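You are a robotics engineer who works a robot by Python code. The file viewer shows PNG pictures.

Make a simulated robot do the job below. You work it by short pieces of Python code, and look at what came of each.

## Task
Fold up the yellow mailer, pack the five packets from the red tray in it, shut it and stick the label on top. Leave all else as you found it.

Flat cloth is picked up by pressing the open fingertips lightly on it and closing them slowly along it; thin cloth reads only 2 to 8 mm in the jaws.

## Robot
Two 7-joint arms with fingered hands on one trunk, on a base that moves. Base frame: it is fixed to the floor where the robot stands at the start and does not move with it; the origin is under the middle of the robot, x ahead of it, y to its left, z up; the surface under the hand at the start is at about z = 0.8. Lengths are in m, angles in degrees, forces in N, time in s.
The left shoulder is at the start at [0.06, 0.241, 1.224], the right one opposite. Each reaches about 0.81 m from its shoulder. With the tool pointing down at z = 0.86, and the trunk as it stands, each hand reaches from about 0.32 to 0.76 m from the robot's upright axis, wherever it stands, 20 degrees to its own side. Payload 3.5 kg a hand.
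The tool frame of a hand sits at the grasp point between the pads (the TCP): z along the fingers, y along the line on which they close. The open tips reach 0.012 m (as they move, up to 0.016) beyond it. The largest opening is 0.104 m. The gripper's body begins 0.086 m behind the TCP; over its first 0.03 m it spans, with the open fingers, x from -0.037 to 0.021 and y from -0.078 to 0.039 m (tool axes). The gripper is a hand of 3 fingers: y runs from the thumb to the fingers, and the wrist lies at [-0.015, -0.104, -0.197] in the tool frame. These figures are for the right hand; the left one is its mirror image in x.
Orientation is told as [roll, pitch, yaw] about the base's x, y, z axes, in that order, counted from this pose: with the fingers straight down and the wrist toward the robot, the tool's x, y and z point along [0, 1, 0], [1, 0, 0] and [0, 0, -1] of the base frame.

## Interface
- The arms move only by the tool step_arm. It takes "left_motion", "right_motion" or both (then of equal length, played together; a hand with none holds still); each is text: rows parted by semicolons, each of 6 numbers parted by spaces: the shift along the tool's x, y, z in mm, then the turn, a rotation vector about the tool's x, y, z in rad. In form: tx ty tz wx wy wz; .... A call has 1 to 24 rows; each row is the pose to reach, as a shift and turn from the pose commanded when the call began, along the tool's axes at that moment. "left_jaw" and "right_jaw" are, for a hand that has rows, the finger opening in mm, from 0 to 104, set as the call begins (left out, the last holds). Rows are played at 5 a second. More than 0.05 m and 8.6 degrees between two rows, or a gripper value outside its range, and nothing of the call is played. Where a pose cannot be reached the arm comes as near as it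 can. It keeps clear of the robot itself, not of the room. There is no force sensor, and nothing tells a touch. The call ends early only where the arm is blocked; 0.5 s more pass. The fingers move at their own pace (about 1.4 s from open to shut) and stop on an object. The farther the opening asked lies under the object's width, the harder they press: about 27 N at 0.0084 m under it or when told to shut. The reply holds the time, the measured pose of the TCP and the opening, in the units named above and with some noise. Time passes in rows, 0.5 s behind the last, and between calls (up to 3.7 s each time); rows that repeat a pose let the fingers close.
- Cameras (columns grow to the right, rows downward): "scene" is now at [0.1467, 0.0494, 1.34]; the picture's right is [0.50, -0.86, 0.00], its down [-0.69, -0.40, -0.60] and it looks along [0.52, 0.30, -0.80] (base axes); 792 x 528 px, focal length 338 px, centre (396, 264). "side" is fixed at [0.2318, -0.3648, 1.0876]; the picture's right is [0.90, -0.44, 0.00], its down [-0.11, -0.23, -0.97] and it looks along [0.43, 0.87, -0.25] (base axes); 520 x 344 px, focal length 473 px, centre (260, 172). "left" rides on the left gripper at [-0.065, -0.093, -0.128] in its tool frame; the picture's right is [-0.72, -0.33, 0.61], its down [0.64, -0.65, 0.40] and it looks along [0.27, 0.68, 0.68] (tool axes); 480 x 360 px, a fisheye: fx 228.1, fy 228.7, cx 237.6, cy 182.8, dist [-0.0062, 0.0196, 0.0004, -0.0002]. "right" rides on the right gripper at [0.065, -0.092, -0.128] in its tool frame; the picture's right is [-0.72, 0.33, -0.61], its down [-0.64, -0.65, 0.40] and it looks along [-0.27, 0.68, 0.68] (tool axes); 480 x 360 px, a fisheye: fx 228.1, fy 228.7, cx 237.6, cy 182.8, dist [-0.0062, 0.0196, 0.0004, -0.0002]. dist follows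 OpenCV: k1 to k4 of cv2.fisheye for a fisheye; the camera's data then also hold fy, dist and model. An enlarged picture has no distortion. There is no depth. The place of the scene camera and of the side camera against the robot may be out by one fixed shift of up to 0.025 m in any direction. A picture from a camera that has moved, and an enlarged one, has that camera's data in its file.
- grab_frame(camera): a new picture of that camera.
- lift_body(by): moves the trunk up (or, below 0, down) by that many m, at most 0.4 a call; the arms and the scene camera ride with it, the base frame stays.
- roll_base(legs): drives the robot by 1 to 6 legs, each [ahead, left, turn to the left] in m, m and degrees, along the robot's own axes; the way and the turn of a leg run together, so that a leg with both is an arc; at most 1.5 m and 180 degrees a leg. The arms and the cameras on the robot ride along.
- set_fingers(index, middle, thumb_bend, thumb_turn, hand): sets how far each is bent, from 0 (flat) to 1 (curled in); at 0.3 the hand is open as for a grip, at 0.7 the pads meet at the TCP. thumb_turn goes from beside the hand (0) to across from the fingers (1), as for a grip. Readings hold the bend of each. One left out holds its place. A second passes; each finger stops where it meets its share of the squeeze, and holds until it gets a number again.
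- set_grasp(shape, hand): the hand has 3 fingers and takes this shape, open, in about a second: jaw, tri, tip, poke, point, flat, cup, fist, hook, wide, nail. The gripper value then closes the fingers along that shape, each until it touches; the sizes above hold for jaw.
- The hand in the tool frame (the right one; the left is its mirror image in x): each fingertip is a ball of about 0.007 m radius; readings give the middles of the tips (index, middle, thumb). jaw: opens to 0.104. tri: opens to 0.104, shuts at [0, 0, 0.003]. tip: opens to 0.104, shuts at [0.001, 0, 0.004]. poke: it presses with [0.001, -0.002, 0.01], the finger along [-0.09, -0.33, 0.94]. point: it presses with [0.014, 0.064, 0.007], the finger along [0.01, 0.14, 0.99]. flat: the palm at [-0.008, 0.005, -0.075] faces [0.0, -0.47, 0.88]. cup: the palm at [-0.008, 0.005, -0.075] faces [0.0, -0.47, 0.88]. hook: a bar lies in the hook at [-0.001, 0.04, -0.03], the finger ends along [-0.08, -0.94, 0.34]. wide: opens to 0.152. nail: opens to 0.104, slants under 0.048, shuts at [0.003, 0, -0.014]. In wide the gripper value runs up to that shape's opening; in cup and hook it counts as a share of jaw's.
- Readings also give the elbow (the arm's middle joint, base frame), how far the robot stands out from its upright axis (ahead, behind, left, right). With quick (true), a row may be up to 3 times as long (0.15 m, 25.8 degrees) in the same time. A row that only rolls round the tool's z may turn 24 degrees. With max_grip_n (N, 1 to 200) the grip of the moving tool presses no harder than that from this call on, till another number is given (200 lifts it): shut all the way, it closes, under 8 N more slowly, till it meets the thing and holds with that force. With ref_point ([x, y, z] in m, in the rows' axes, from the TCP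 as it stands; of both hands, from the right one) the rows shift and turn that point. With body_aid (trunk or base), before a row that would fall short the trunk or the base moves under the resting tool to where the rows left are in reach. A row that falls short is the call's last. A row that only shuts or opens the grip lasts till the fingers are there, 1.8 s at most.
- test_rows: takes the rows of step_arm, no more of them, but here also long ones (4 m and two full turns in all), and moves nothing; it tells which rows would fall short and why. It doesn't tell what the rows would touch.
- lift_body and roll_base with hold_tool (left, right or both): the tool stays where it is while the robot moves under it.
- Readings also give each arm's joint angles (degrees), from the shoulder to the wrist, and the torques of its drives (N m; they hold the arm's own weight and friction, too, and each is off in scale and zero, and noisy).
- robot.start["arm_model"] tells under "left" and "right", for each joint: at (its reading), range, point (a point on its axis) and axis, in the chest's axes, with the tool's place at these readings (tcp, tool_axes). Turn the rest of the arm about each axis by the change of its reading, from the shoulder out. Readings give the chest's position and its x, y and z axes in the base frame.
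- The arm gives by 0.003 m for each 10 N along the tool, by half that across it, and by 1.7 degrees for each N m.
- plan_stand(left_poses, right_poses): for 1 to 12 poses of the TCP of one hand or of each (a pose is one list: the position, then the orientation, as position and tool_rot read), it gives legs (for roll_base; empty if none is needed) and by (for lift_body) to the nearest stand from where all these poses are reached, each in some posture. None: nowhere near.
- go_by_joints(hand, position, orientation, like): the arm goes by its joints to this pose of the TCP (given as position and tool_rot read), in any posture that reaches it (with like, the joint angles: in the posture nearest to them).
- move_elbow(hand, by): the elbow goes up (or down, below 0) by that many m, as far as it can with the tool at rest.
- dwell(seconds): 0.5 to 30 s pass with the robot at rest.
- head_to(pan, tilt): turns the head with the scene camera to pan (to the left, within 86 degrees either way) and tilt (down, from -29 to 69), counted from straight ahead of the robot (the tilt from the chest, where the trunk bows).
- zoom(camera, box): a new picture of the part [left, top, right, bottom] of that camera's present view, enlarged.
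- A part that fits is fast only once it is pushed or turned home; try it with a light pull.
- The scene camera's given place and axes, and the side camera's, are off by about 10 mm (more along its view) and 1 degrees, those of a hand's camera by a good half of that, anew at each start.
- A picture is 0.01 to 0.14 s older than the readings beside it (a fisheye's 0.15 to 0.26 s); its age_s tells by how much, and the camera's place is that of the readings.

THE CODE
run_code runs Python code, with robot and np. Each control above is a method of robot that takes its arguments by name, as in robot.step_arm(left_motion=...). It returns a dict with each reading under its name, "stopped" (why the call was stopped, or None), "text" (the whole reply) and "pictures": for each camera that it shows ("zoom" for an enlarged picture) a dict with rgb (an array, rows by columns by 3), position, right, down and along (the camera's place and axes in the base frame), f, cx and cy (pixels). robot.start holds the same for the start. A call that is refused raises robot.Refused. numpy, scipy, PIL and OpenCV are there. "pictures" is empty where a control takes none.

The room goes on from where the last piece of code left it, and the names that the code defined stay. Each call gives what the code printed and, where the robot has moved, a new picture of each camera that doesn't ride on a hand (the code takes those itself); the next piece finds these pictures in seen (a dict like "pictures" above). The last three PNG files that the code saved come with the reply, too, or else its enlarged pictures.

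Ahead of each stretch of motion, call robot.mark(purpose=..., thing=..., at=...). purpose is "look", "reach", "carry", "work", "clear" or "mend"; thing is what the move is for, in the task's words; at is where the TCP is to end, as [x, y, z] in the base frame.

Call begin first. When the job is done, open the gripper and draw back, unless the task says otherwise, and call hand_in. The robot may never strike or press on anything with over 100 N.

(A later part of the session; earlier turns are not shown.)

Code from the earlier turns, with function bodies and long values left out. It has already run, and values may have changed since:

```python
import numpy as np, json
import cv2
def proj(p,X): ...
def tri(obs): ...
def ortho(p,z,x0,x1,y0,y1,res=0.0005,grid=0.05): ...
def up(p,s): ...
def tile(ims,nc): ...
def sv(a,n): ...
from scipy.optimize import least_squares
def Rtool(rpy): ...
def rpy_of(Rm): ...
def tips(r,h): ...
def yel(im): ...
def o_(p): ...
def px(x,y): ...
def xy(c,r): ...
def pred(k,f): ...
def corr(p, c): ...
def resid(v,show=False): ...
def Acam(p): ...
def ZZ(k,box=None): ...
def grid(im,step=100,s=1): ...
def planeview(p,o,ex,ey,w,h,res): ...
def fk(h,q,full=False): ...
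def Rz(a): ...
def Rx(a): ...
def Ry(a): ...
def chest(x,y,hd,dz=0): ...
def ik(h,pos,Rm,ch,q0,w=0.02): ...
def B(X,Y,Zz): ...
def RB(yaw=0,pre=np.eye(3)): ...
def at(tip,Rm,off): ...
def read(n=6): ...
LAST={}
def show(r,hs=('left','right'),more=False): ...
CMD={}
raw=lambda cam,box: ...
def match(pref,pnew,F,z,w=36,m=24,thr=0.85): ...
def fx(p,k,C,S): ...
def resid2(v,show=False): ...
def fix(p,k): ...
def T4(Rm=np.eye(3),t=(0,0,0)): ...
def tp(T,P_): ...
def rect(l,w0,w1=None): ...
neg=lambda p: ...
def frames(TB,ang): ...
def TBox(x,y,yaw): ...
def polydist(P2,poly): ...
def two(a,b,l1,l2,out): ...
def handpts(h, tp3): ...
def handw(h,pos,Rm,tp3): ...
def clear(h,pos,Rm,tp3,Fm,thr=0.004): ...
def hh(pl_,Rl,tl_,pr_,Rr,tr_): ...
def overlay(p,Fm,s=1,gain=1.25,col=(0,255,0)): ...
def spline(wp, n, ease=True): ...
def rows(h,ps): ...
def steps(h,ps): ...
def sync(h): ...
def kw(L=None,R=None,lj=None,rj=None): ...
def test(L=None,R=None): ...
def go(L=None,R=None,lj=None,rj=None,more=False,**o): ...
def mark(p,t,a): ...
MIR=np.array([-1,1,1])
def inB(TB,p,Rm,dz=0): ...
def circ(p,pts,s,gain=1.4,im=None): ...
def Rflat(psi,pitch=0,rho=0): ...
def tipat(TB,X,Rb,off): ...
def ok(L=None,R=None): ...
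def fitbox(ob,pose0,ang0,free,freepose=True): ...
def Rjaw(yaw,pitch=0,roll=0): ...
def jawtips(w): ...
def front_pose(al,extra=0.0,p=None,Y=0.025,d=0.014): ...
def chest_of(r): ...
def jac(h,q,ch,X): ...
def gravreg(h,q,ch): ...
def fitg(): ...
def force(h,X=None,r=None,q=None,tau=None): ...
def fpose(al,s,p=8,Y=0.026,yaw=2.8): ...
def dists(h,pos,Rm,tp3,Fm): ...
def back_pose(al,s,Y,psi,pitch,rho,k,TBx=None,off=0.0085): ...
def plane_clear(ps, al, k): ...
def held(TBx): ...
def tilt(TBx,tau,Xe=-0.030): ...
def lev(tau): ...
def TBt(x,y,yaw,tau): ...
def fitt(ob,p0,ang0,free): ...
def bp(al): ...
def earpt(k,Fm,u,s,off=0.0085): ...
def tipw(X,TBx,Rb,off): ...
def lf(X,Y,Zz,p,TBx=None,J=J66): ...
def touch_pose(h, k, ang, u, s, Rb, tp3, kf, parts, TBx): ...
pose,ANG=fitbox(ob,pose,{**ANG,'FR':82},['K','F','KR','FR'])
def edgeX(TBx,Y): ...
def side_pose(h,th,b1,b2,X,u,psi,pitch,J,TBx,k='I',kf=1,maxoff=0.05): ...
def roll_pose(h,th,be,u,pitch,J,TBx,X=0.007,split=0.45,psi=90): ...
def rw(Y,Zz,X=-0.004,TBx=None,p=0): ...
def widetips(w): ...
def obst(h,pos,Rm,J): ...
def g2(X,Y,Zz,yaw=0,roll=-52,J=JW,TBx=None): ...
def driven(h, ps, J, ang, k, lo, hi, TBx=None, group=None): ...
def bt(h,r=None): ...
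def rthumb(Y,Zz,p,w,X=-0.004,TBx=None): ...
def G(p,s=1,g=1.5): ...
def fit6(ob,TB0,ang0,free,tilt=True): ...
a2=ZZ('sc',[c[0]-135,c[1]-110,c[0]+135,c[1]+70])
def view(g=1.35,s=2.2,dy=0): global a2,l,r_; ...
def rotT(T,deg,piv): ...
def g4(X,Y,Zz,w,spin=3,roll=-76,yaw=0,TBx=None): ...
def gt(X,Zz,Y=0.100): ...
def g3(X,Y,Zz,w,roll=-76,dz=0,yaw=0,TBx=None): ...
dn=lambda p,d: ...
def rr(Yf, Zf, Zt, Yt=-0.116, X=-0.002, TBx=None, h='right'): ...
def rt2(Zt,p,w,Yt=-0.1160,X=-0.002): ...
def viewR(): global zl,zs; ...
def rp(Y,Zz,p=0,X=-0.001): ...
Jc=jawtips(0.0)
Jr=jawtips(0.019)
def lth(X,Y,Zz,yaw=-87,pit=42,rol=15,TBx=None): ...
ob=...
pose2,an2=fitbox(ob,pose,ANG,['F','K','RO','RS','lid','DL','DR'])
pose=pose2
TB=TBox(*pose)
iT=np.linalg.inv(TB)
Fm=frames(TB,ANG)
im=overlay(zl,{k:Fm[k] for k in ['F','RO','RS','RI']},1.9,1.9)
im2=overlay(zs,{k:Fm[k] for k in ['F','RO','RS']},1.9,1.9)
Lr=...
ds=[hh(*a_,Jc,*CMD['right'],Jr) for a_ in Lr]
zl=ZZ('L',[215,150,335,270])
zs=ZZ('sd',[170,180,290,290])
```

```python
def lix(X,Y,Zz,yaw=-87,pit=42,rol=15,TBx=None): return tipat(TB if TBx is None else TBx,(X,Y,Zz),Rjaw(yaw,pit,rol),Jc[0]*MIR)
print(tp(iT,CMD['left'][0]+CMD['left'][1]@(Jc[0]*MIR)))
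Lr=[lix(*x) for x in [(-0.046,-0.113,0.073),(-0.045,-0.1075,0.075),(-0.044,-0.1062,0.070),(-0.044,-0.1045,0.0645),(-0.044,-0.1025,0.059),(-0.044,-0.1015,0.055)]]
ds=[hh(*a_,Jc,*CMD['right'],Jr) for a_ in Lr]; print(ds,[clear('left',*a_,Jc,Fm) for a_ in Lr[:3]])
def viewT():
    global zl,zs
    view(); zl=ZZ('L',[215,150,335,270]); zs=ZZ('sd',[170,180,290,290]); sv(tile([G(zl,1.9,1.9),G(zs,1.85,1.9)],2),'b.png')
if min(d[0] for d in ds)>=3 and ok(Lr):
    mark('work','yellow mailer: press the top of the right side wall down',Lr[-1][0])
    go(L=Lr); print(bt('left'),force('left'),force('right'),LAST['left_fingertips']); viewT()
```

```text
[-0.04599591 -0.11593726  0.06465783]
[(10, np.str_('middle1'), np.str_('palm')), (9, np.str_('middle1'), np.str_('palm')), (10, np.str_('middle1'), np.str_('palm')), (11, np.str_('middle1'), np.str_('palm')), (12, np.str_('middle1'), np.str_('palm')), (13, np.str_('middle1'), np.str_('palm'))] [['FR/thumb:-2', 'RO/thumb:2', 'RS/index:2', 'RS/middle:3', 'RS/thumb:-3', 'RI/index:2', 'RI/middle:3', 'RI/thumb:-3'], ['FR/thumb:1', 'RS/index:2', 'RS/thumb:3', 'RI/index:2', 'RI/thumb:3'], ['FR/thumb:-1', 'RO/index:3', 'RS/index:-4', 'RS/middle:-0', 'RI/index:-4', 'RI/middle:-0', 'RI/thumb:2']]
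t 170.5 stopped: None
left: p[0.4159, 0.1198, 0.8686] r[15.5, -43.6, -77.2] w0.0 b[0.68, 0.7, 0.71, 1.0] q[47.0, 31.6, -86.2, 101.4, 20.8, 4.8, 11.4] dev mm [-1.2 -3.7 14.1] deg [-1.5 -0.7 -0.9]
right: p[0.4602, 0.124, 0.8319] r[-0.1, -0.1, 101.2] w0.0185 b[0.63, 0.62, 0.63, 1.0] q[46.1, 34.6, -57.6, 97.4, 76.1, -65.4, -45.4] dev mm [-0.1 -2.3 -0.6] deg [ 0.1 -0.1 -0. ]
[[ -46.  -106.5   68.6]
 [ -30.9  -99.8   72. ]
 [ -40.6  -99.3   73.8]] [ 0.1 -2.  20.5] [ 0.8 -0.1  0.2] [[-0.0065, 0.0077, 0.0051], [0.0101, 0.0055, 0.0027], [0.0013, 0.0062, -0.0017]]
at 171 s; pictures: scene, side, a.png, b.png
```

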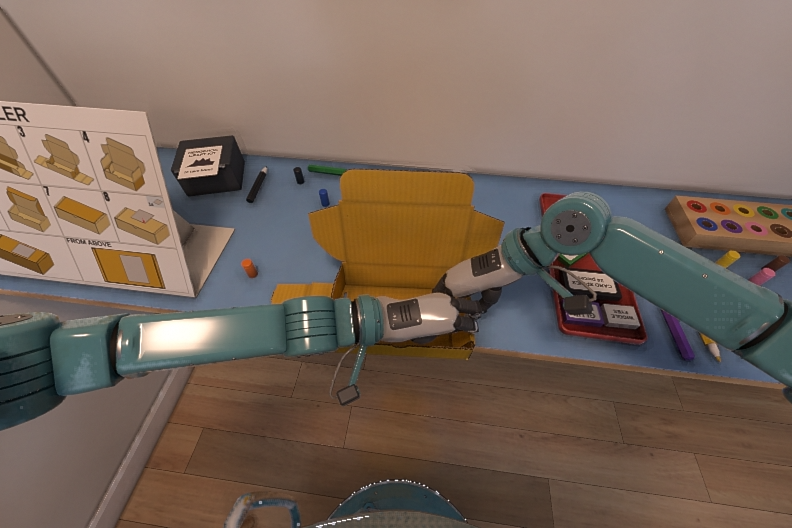

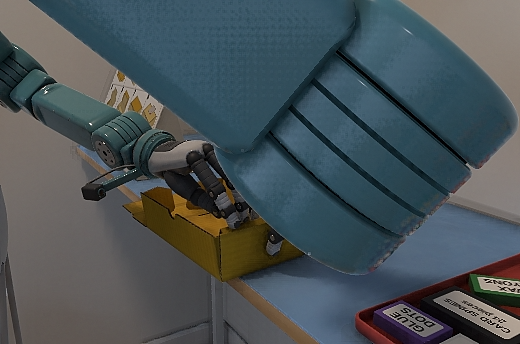

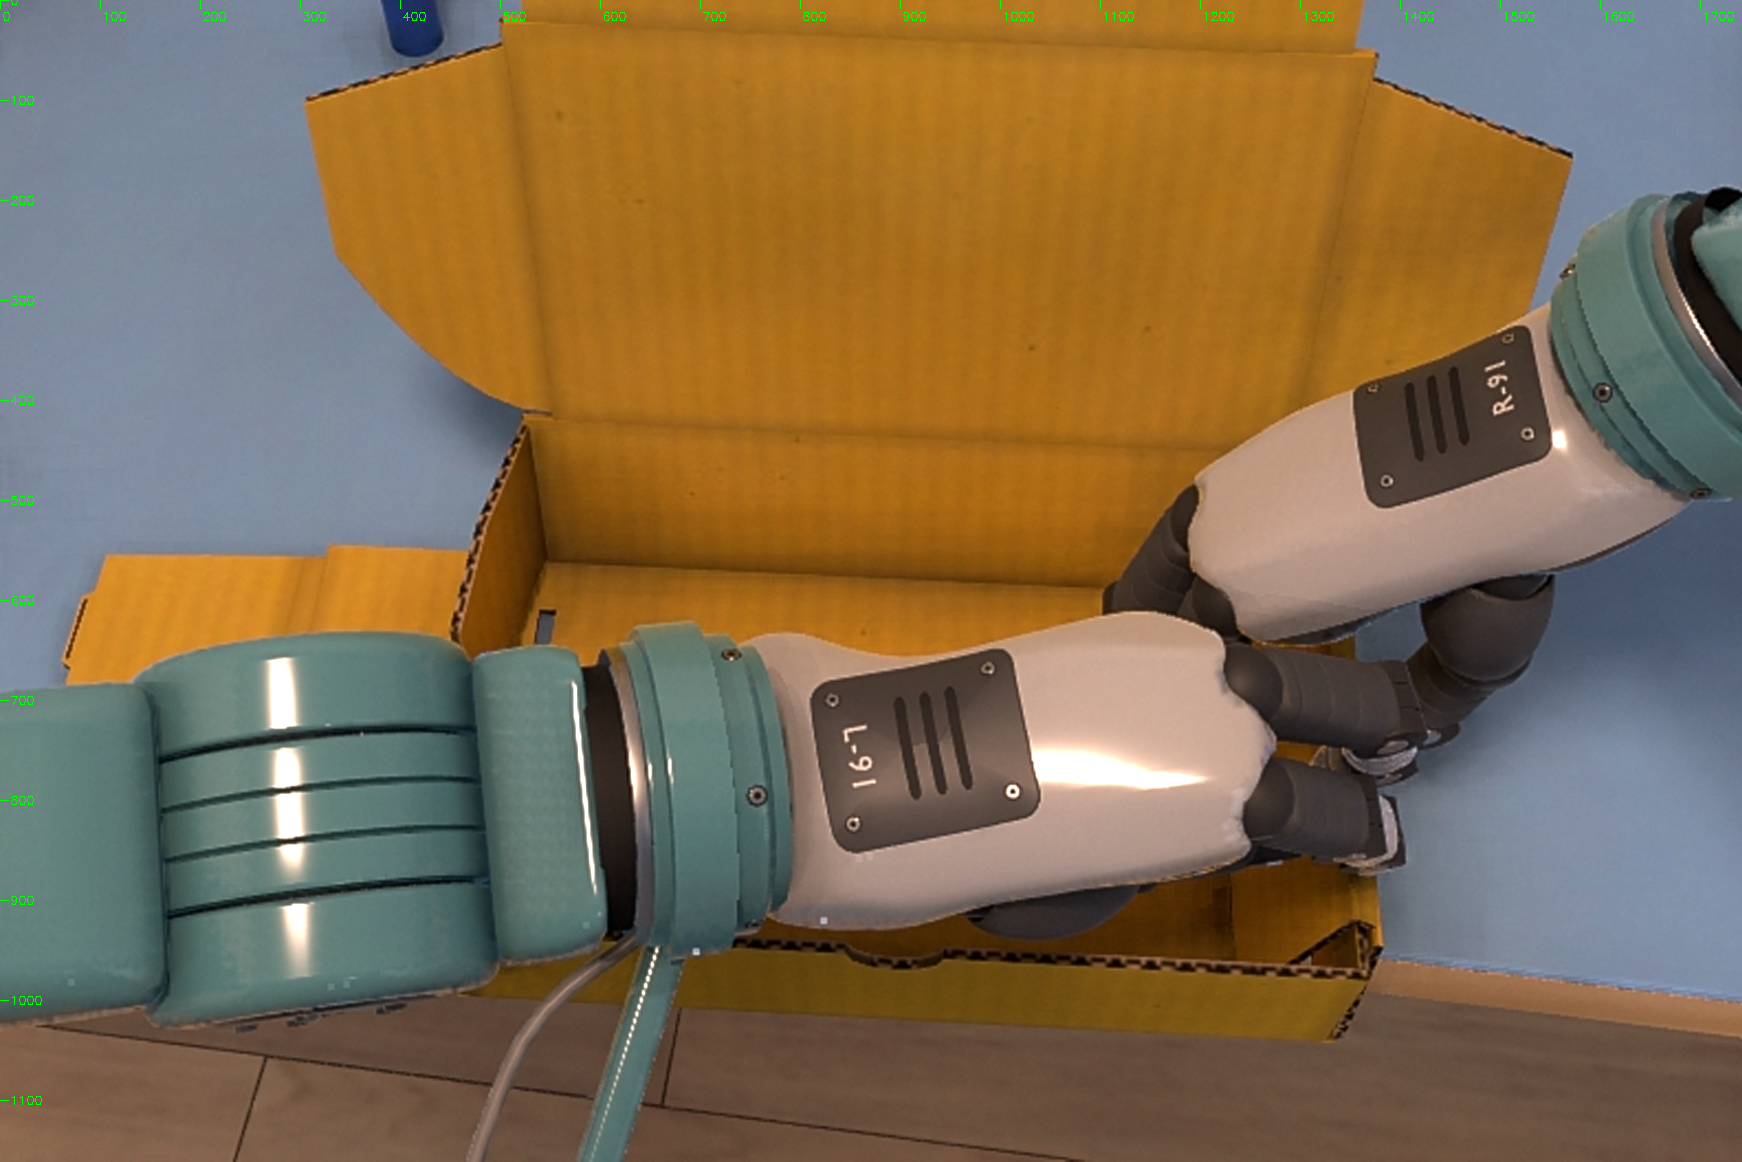

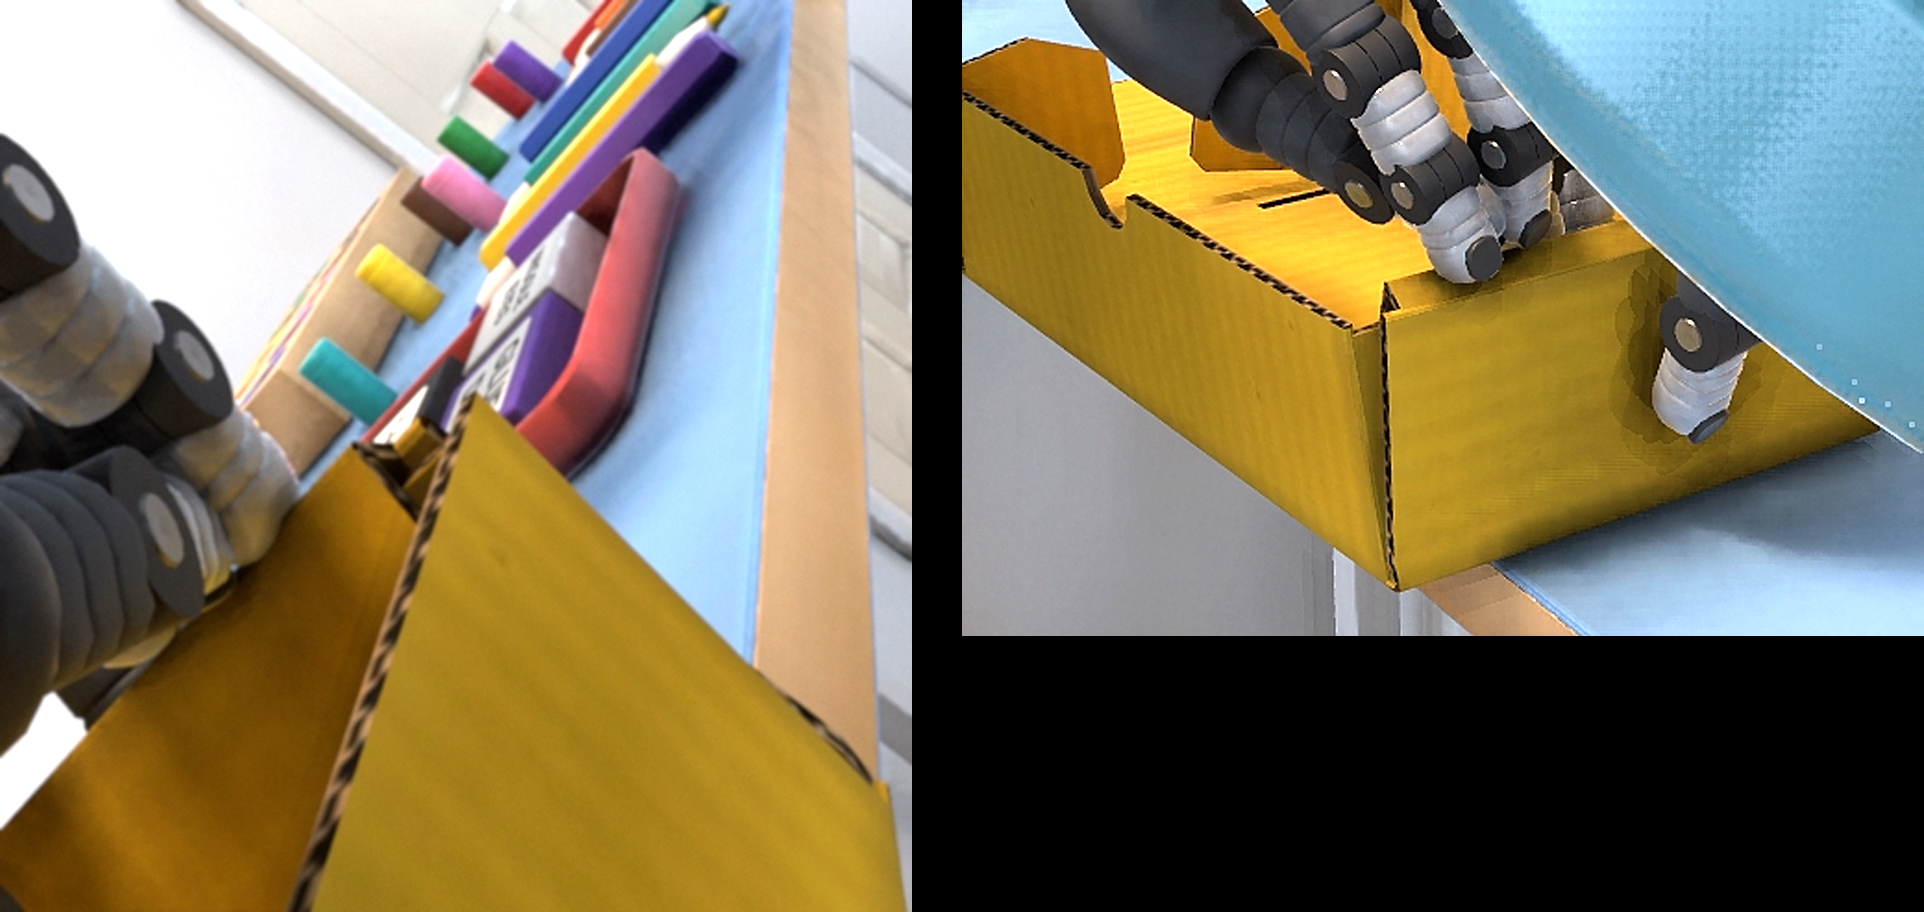

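```python
Lr=[lix(*x) for x in [(-0.043,-0.0985,0.0535),(-0.042,-0.0965,0.051),(-0.042,-0.0955,0.048)]]
print([hh(*a_,Jc,*CMD['right'],Jr) for a_ in Lr])
go(L=Lr); print(bt('left'),force('left'),force('right'),LAST['left_fingertips']); viewT()
```

```text
[(11, np.str_('middle1'), np.str_('index1')), (10, np.str_('middle1'), np.str_('index1')), (9, np.str_('middle1'), np.str_('index1'))]
t 171.7 stopped: None
left: p[0.4157, 0.1222, 0.8667] r[15.7, -44.0, -77.4] w0.0 b[0.67, 0.7, 0.71, 1.0] q[47.0, 31.8, -86.6, 100.5, 20.7, 6.7, 11.4] dev mm [-2.2 -7.6 19.2] deg [-1.8 -1.  -0.9]
right: p[0.4599, 0.1237, 0.832] r[-0.2, -0.2, 101.2] w0.0181 b[0.63, 0.62, 0.63, 1.0] q[46.1, 34.6, -57.6, 97.4, 76.1, -65.4, -45.4] dev mm [-0.4 -2.6 -0.5] deg [ 0.2 -0.2 -0. ]
[[ -45.8 -104.1   66.8]
 [ -30.6  -98.4   70. ]
 [ -39.9  -97.9   71.8]] [-1.2 -5.6 26.5] [ 0.6  0.3 -0.4] [[-0.0065, 0.0077, 0.0051], [0.0099, 0.0062, 0.0035], [0.0014, 0.0069, -0.0008]]
at 172 s; pictures: scene, side, a.png, b.png
```

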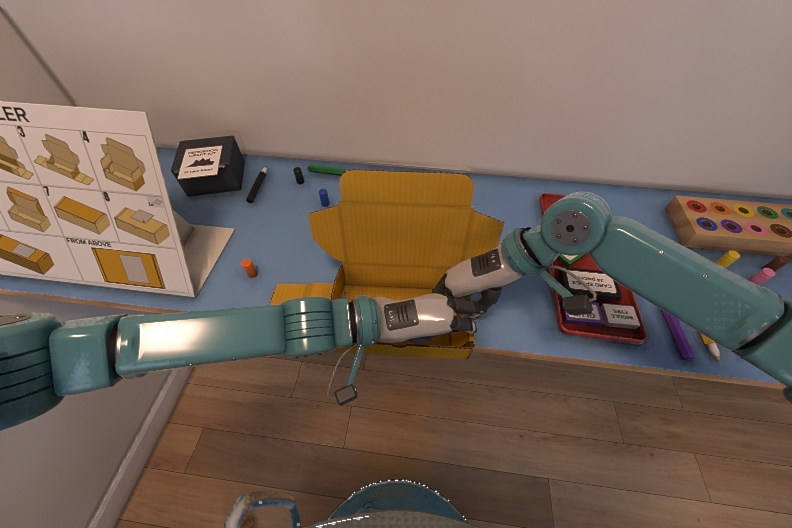

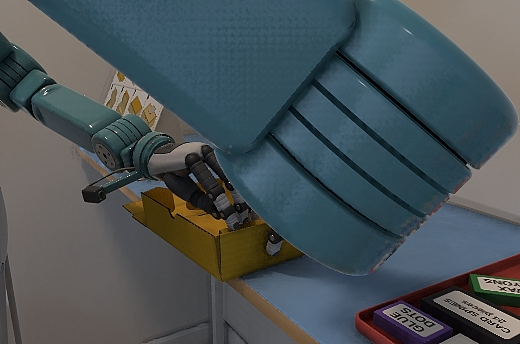

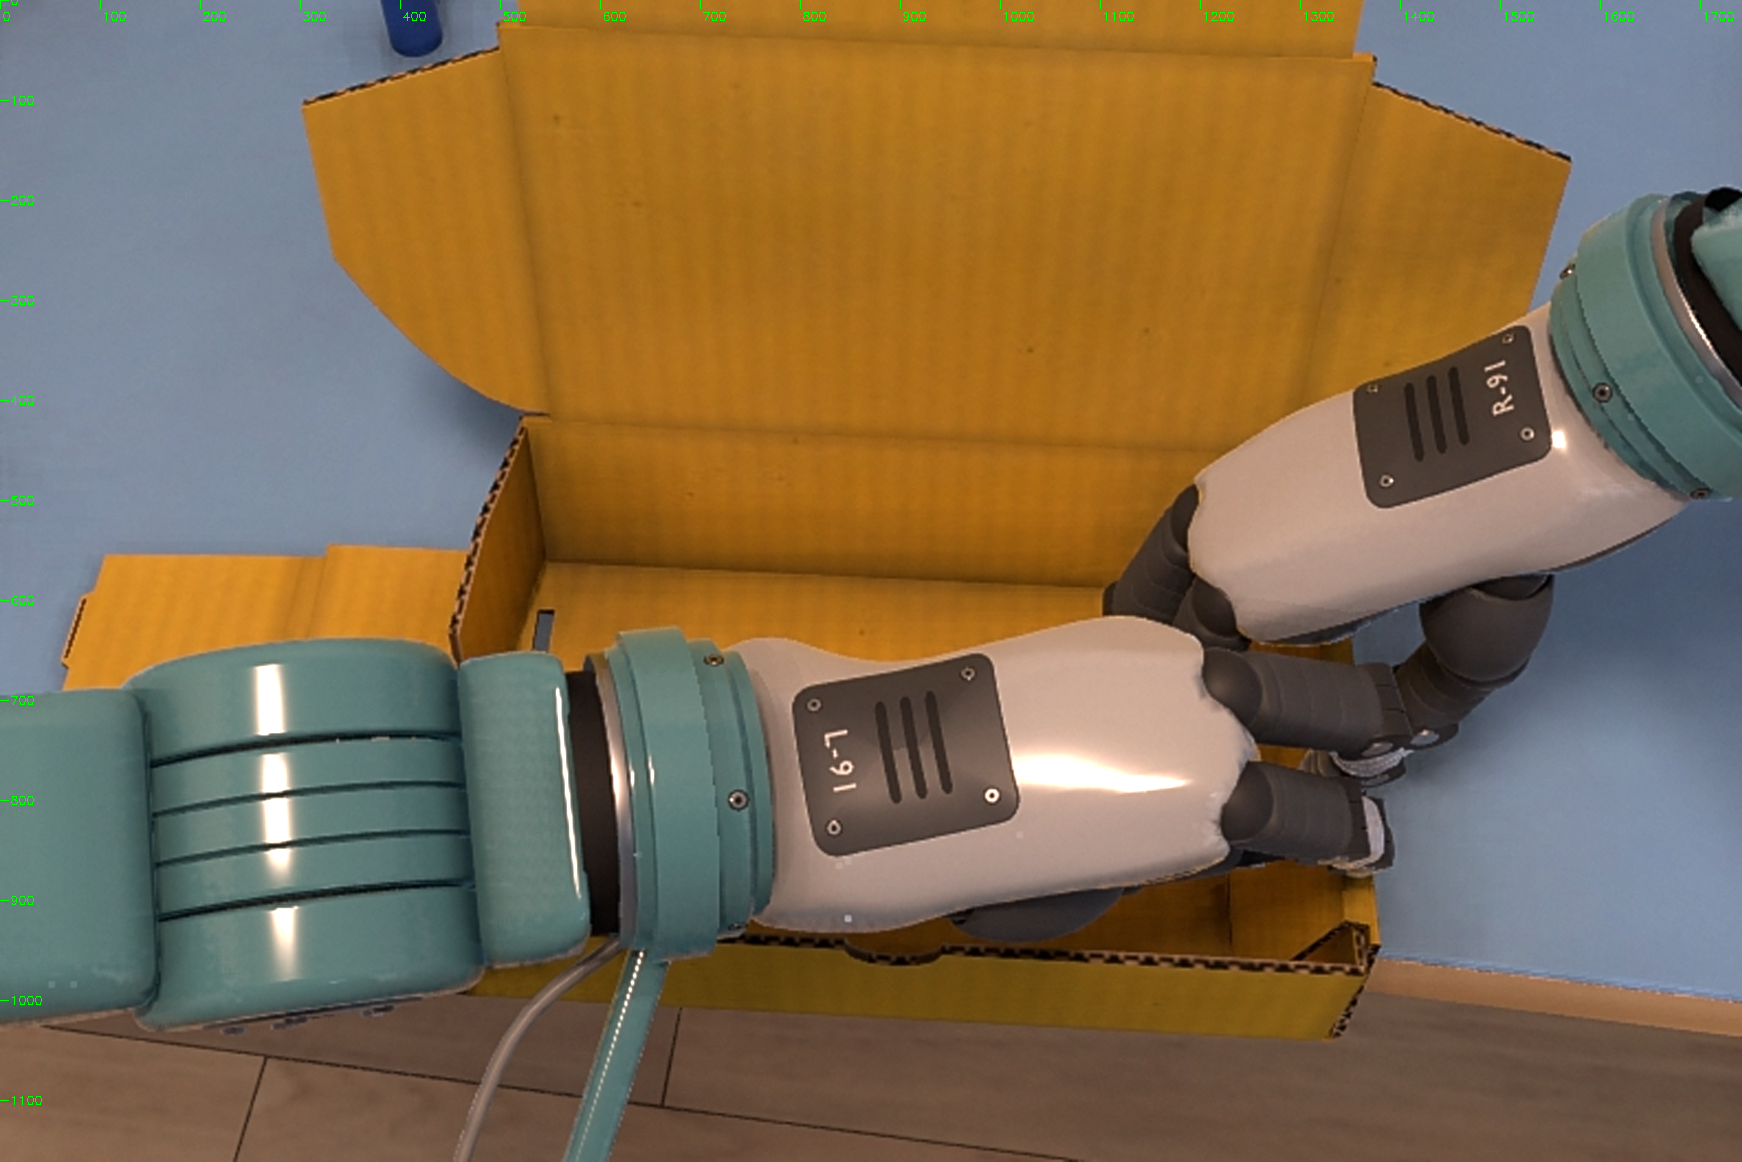

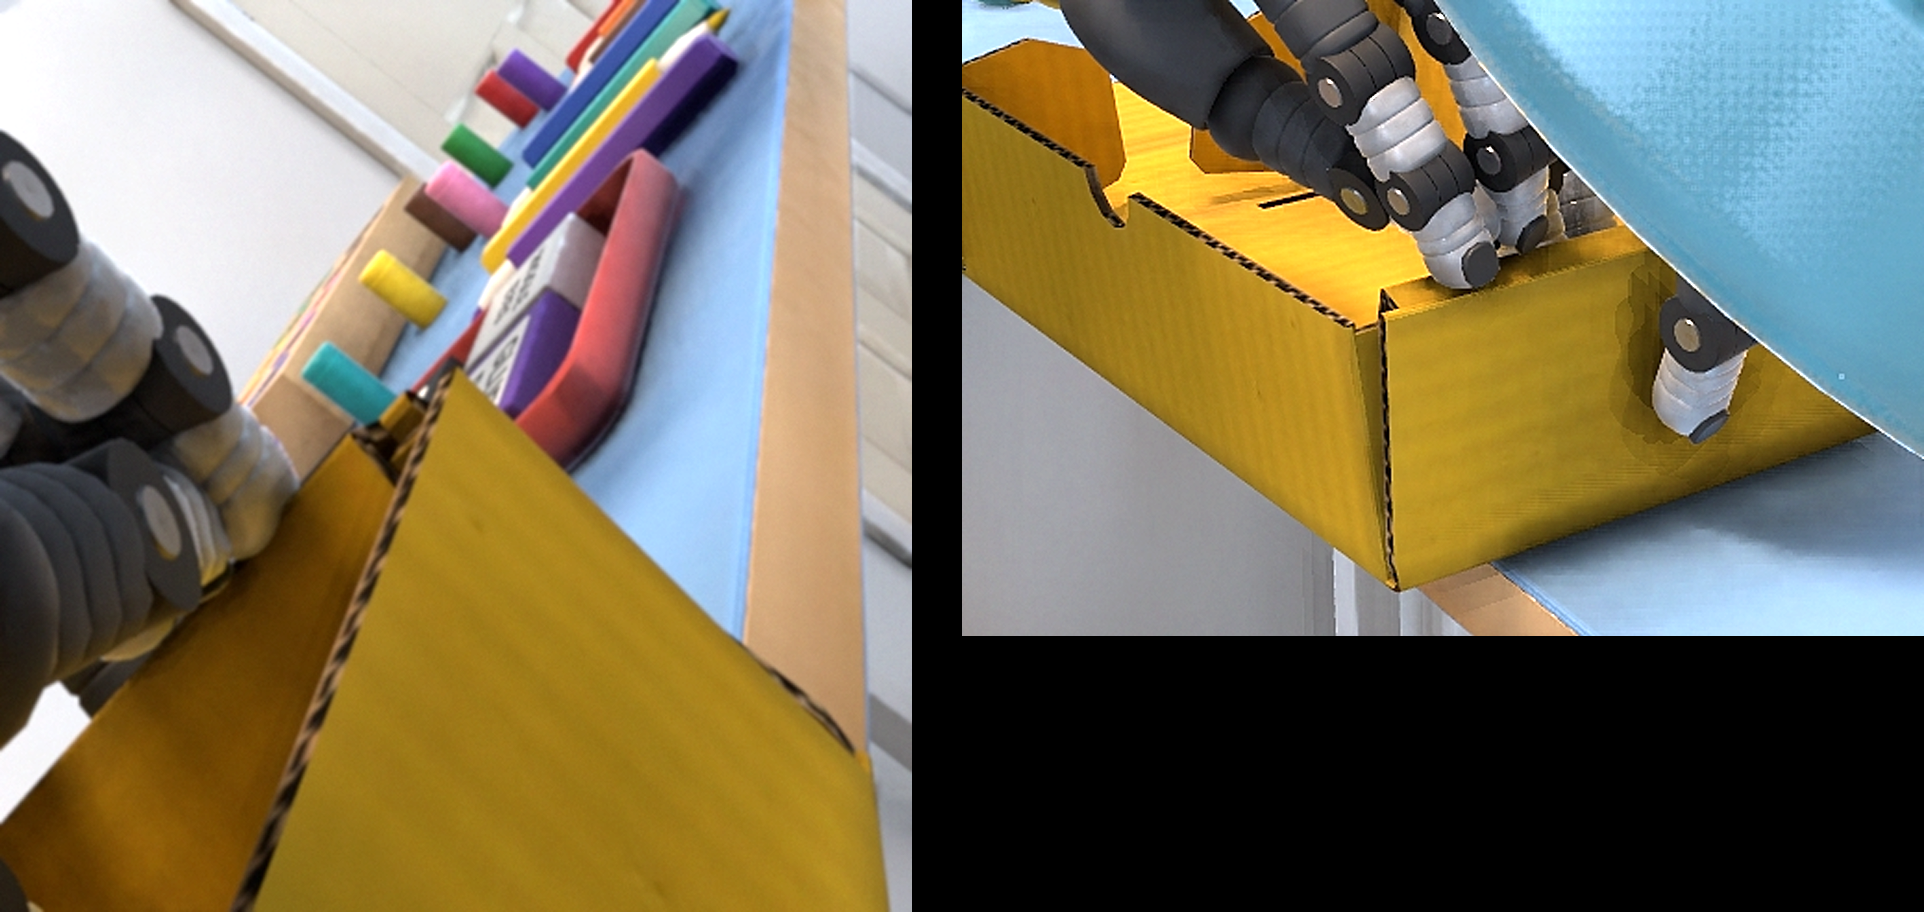

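```python
print(LAST['t'])
cp=tp(TB,[-0.061,-0.104,0.058])
def zat(k,X,hw,hh_=None):
    p=ZZ(k); u,v=proj(p,X); hh_=hh_ or hw; H,W=p['rgb'].shape[:2]
    return ZZ(k,[max(0,u-hw),max(0,v-hh_),min(W,u+hw),min(H,v+hh_)])
z1=zat('sc',cp,22); z2=zat('sd',cp,22); z3=zat('L',cp,30); z4=zat('R',tp(TB,[-0.03,-0.104,0.04]),70)
def fitsz(p,n,g): return G(p,n/p['rgb'].shape[0],g)
sv(tile([fitsz(z1,640,1.9),fitsz(z2,640,2.0),fitsz(z3,640,2.4),fitsz(z4,640,1.8)],2),'b.png')
```

```text
171.7
at 172 s; pictures: b.png
```

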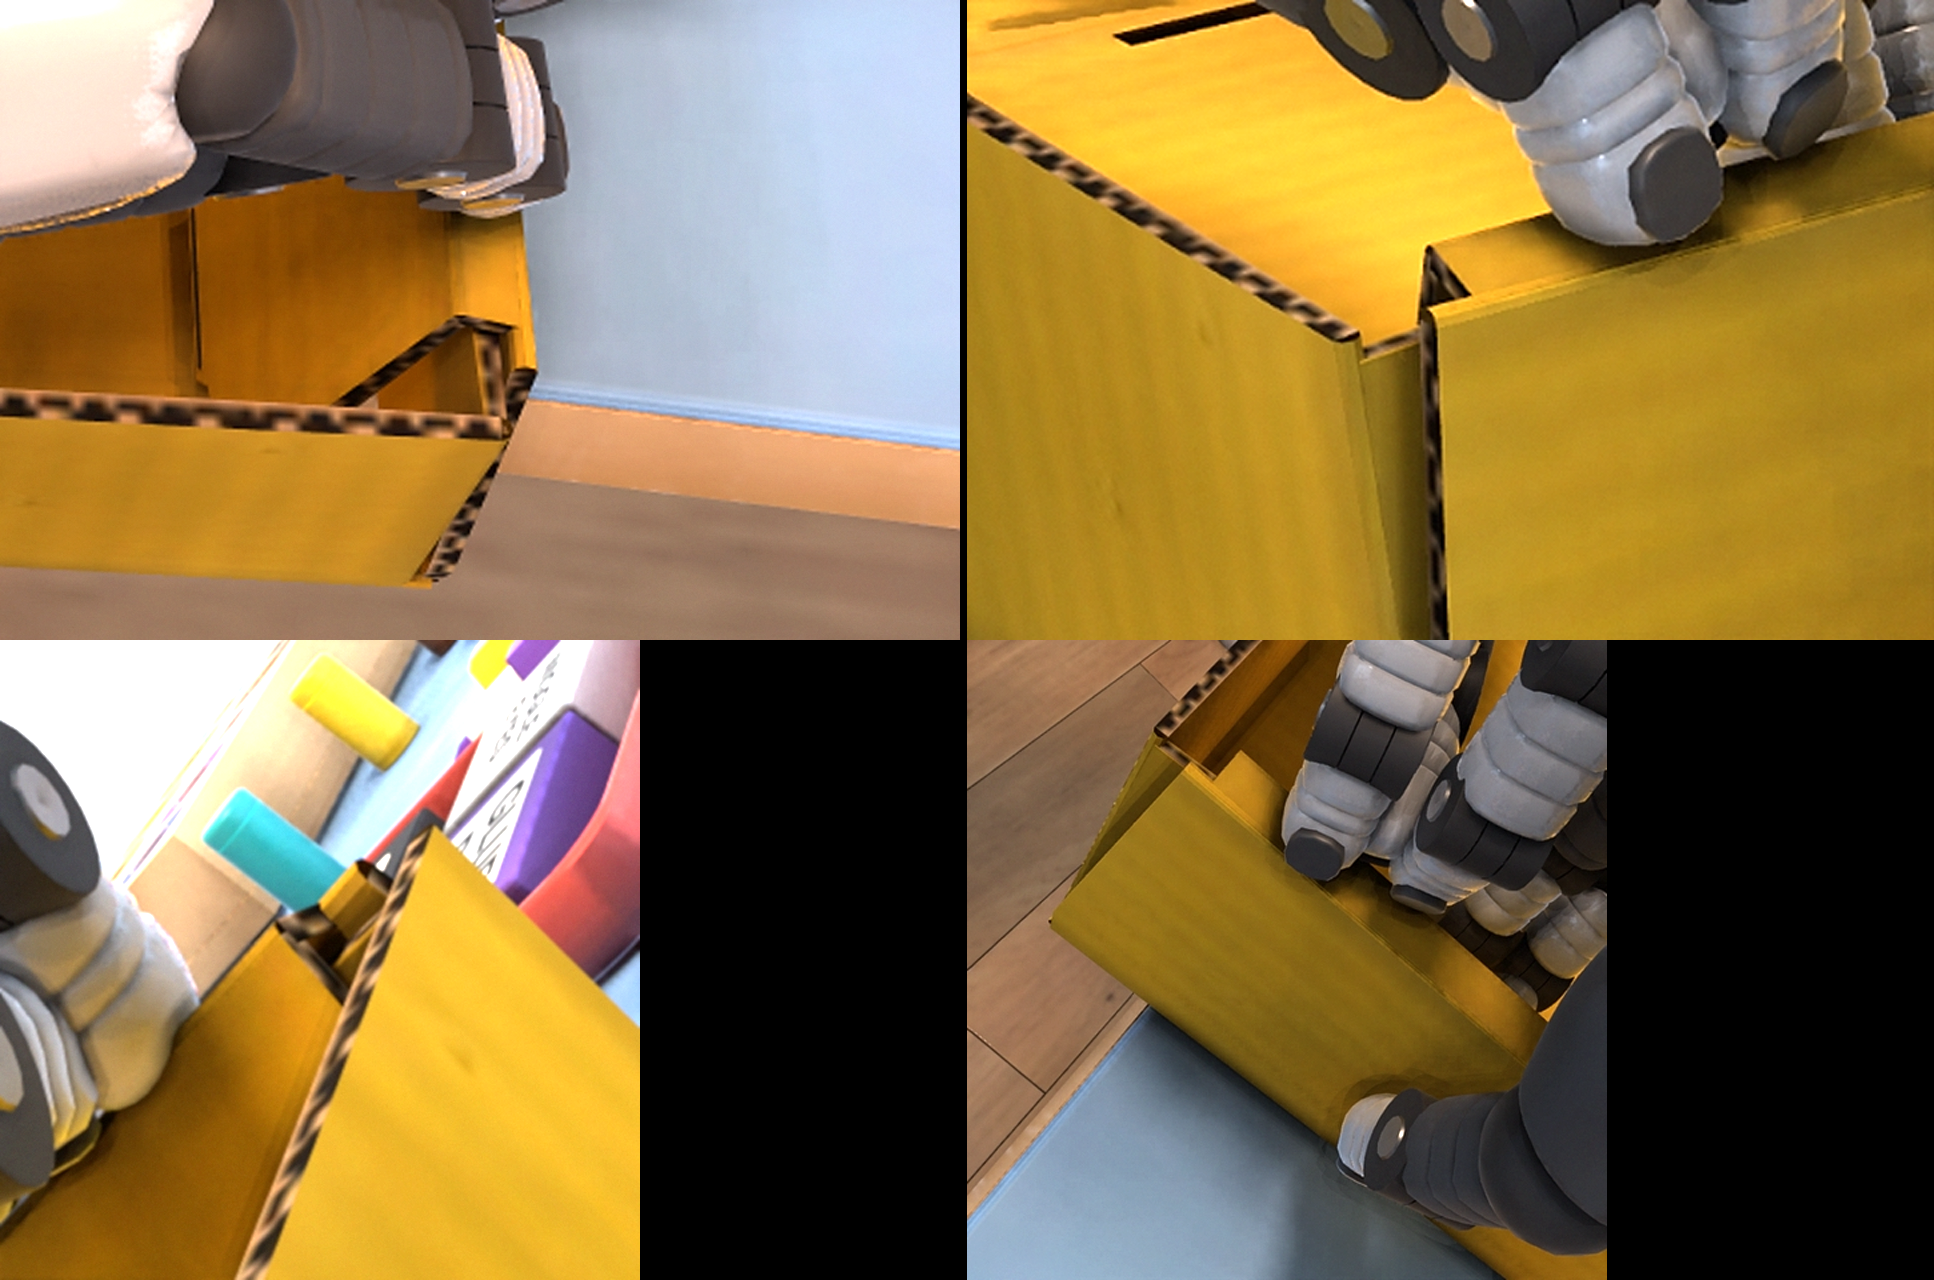

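```python
s1=640/z1['rgb'].shape[0]; s2=640/z2['rgb'].shape[0]; s3=640/z3['rgb'].shape[0]; s4=640/z4['rgb'].shape[0]
def P_(p,s,u,v,ox=0,oy=0): return (p,(u-ox+.5)/s-.5,(v-oy+.5)/s-.5)
def tri2(obs):
    def f(X): return np.concatenate([(proj(p,X)-[u,v])/p['f']*np.linalg.norm(X-p['position'])*1000 for p,u,v in obs])
    s=least_squares(f,tp(TB,[0,0,0.05]),x_scale=.001); return s.x,np.round(s.fun,1)
for n,o in [('ridge end',[P_(z1,s1,457,317),P_(z2,s2,1430,247,967),P_(z3,s3,280,922,0,640),P_(z4,s4,1242,751,967,640)]),
            ('RO top',[P_(z1,s1,535,370),P_(z2,s2,1436,318,967),P_(z4,s4,1186,770,967,640)]),
            ('F top',[P_(z1,s1,503,436),P_(z2,s2,1357,341,967),P_(z3,s3,435,826,0,640),P_(z4,s4,1154,732,967,640)]),
            ('index',[P_(z2,s2,1628,160,967),P_(z4,s4,1326,838,967,640),P_(z3,s3,110,1015,0,640)]),
            ('middle',[P_(z2,s2,1762,75,967),P_(z4,s4,1428,868,967,640)])]:
    X,e=tri2(o); print(n,np.round(tp(iT,X)*1000,1),e)
T_=tips(LAST,'left')
for p,s in((z2,s2),(z3,s3),(z4,s4)): print(np.round((proj(p,T_)+.5)*s))
```

```text
ridge end [ -61.5 -100.8   62.4] [ 0.4  0.3  0.2  0.9 -1.6  0.7 -0.6 -0.8]
RO top [ -65.3 -108.1   60.2] [ 0.  -0.3  0.6  0.5 -0.  -0.8]
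F top [ -72.  -105.3   58.3] [ 0.7  0.3 -0.5  1.2 -1.7  0.8 -0.2 -0.6]
index [ -45.  -105.7   66.7] [ 1.1  1.6 -0.3 -1.5 -1.2 -0.1]
middle [ -29.6 -100.9   70.5] [ 0.5  0.2 -0.  -0.5]
[[656. 176.]
 [774.  77.]
 [673.  78.]]
[[ 93. 377.]
 [-77. 520.]
 [-32. 427.]]
[[359. 178.]
 [460. 211.]
 [423. 163.]]
at 172 s; pictures: none, as the robot has not moved
```

```python
pR=CMD['right']; sh=lambda p,d:(p[0]+TB[:3,:3]@np.array(d),p[1])
Rr_=[sh(pR,(0,-0.003,0)),sh(pR,(0,-0.0035,0)),sh(pR,(0,-0.0035,-0.001)),sh(pR,(0,-0.0035,-0.002))]
pL=CMD['left']; Lr=[pL,pL,sh(pL,(0,0.0005,-0.002)),sh(pL,(0,0.001,-0.004))]
mark('work','yellow mailer: press the right inner wall out against the ears',Rr_[-1][0])
go(L=Lr,R=Rr_,rj=0,max_grip_n=16); print(bt('left'),bt('right'),force('left'),force('right'))
def viewC():
    global z1,z2,z3,z4
    view(); z1=zat('sc',tp(TB,[-0.05,-0.098,0.03]),25); z2=zat('sd',cp,30); z3=zat('L',cp,30); z4=zat('R',tp(TB,[-0.03,-0.104,0.04]),70)
    sv(tile([fitsz(z1,640,1.9),fitsz(z2,640,2.0),fitsz(z3,640,2.4),fitsz(z4,640,1.8)],2),'b.png')
viewC()
```

```text
t 173.1 stopped: None
left: p[0.417, 0.1232, 0.8639] r[15.9, -44.6, -77.5] w0.0 b[0.66, 0.68, 0.71, 1.0] q[46.9, 31.9, -86.7, 99.8, 20.6, 7.8, 11.4] dev mm [-0.7 -7.6 20.4] deg [-2.4 -1.2 -0.9]
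right: p[0.4596, 0.1204, 0.8282] r[-0.1, -0.1, 101.3] w0.0137 b[0.67, 0.66, 0.65, 1.0] q[45.8, 35.1, -57.5, 97.2, 76.4, -65.3, -46.1] dev mm [-1.4 -2.4 -2.3] deg [ 0.1 -0.1  0.1]
[[ -47.7 -105.6   65. ]
 [ -27.3 -100.    69.3]
 [ -39.6  -98.6   73.4]] [[  -4.1  -92.6   25.5]
 [  12.7  -90.8   24.3]
 [   1.5 -115.6   25.5]] [-2.1 -3.4 32.1] [ 0.2 -2.6 -0.3]
at 173 s; pictures: scene, side, a.png, b.png
```

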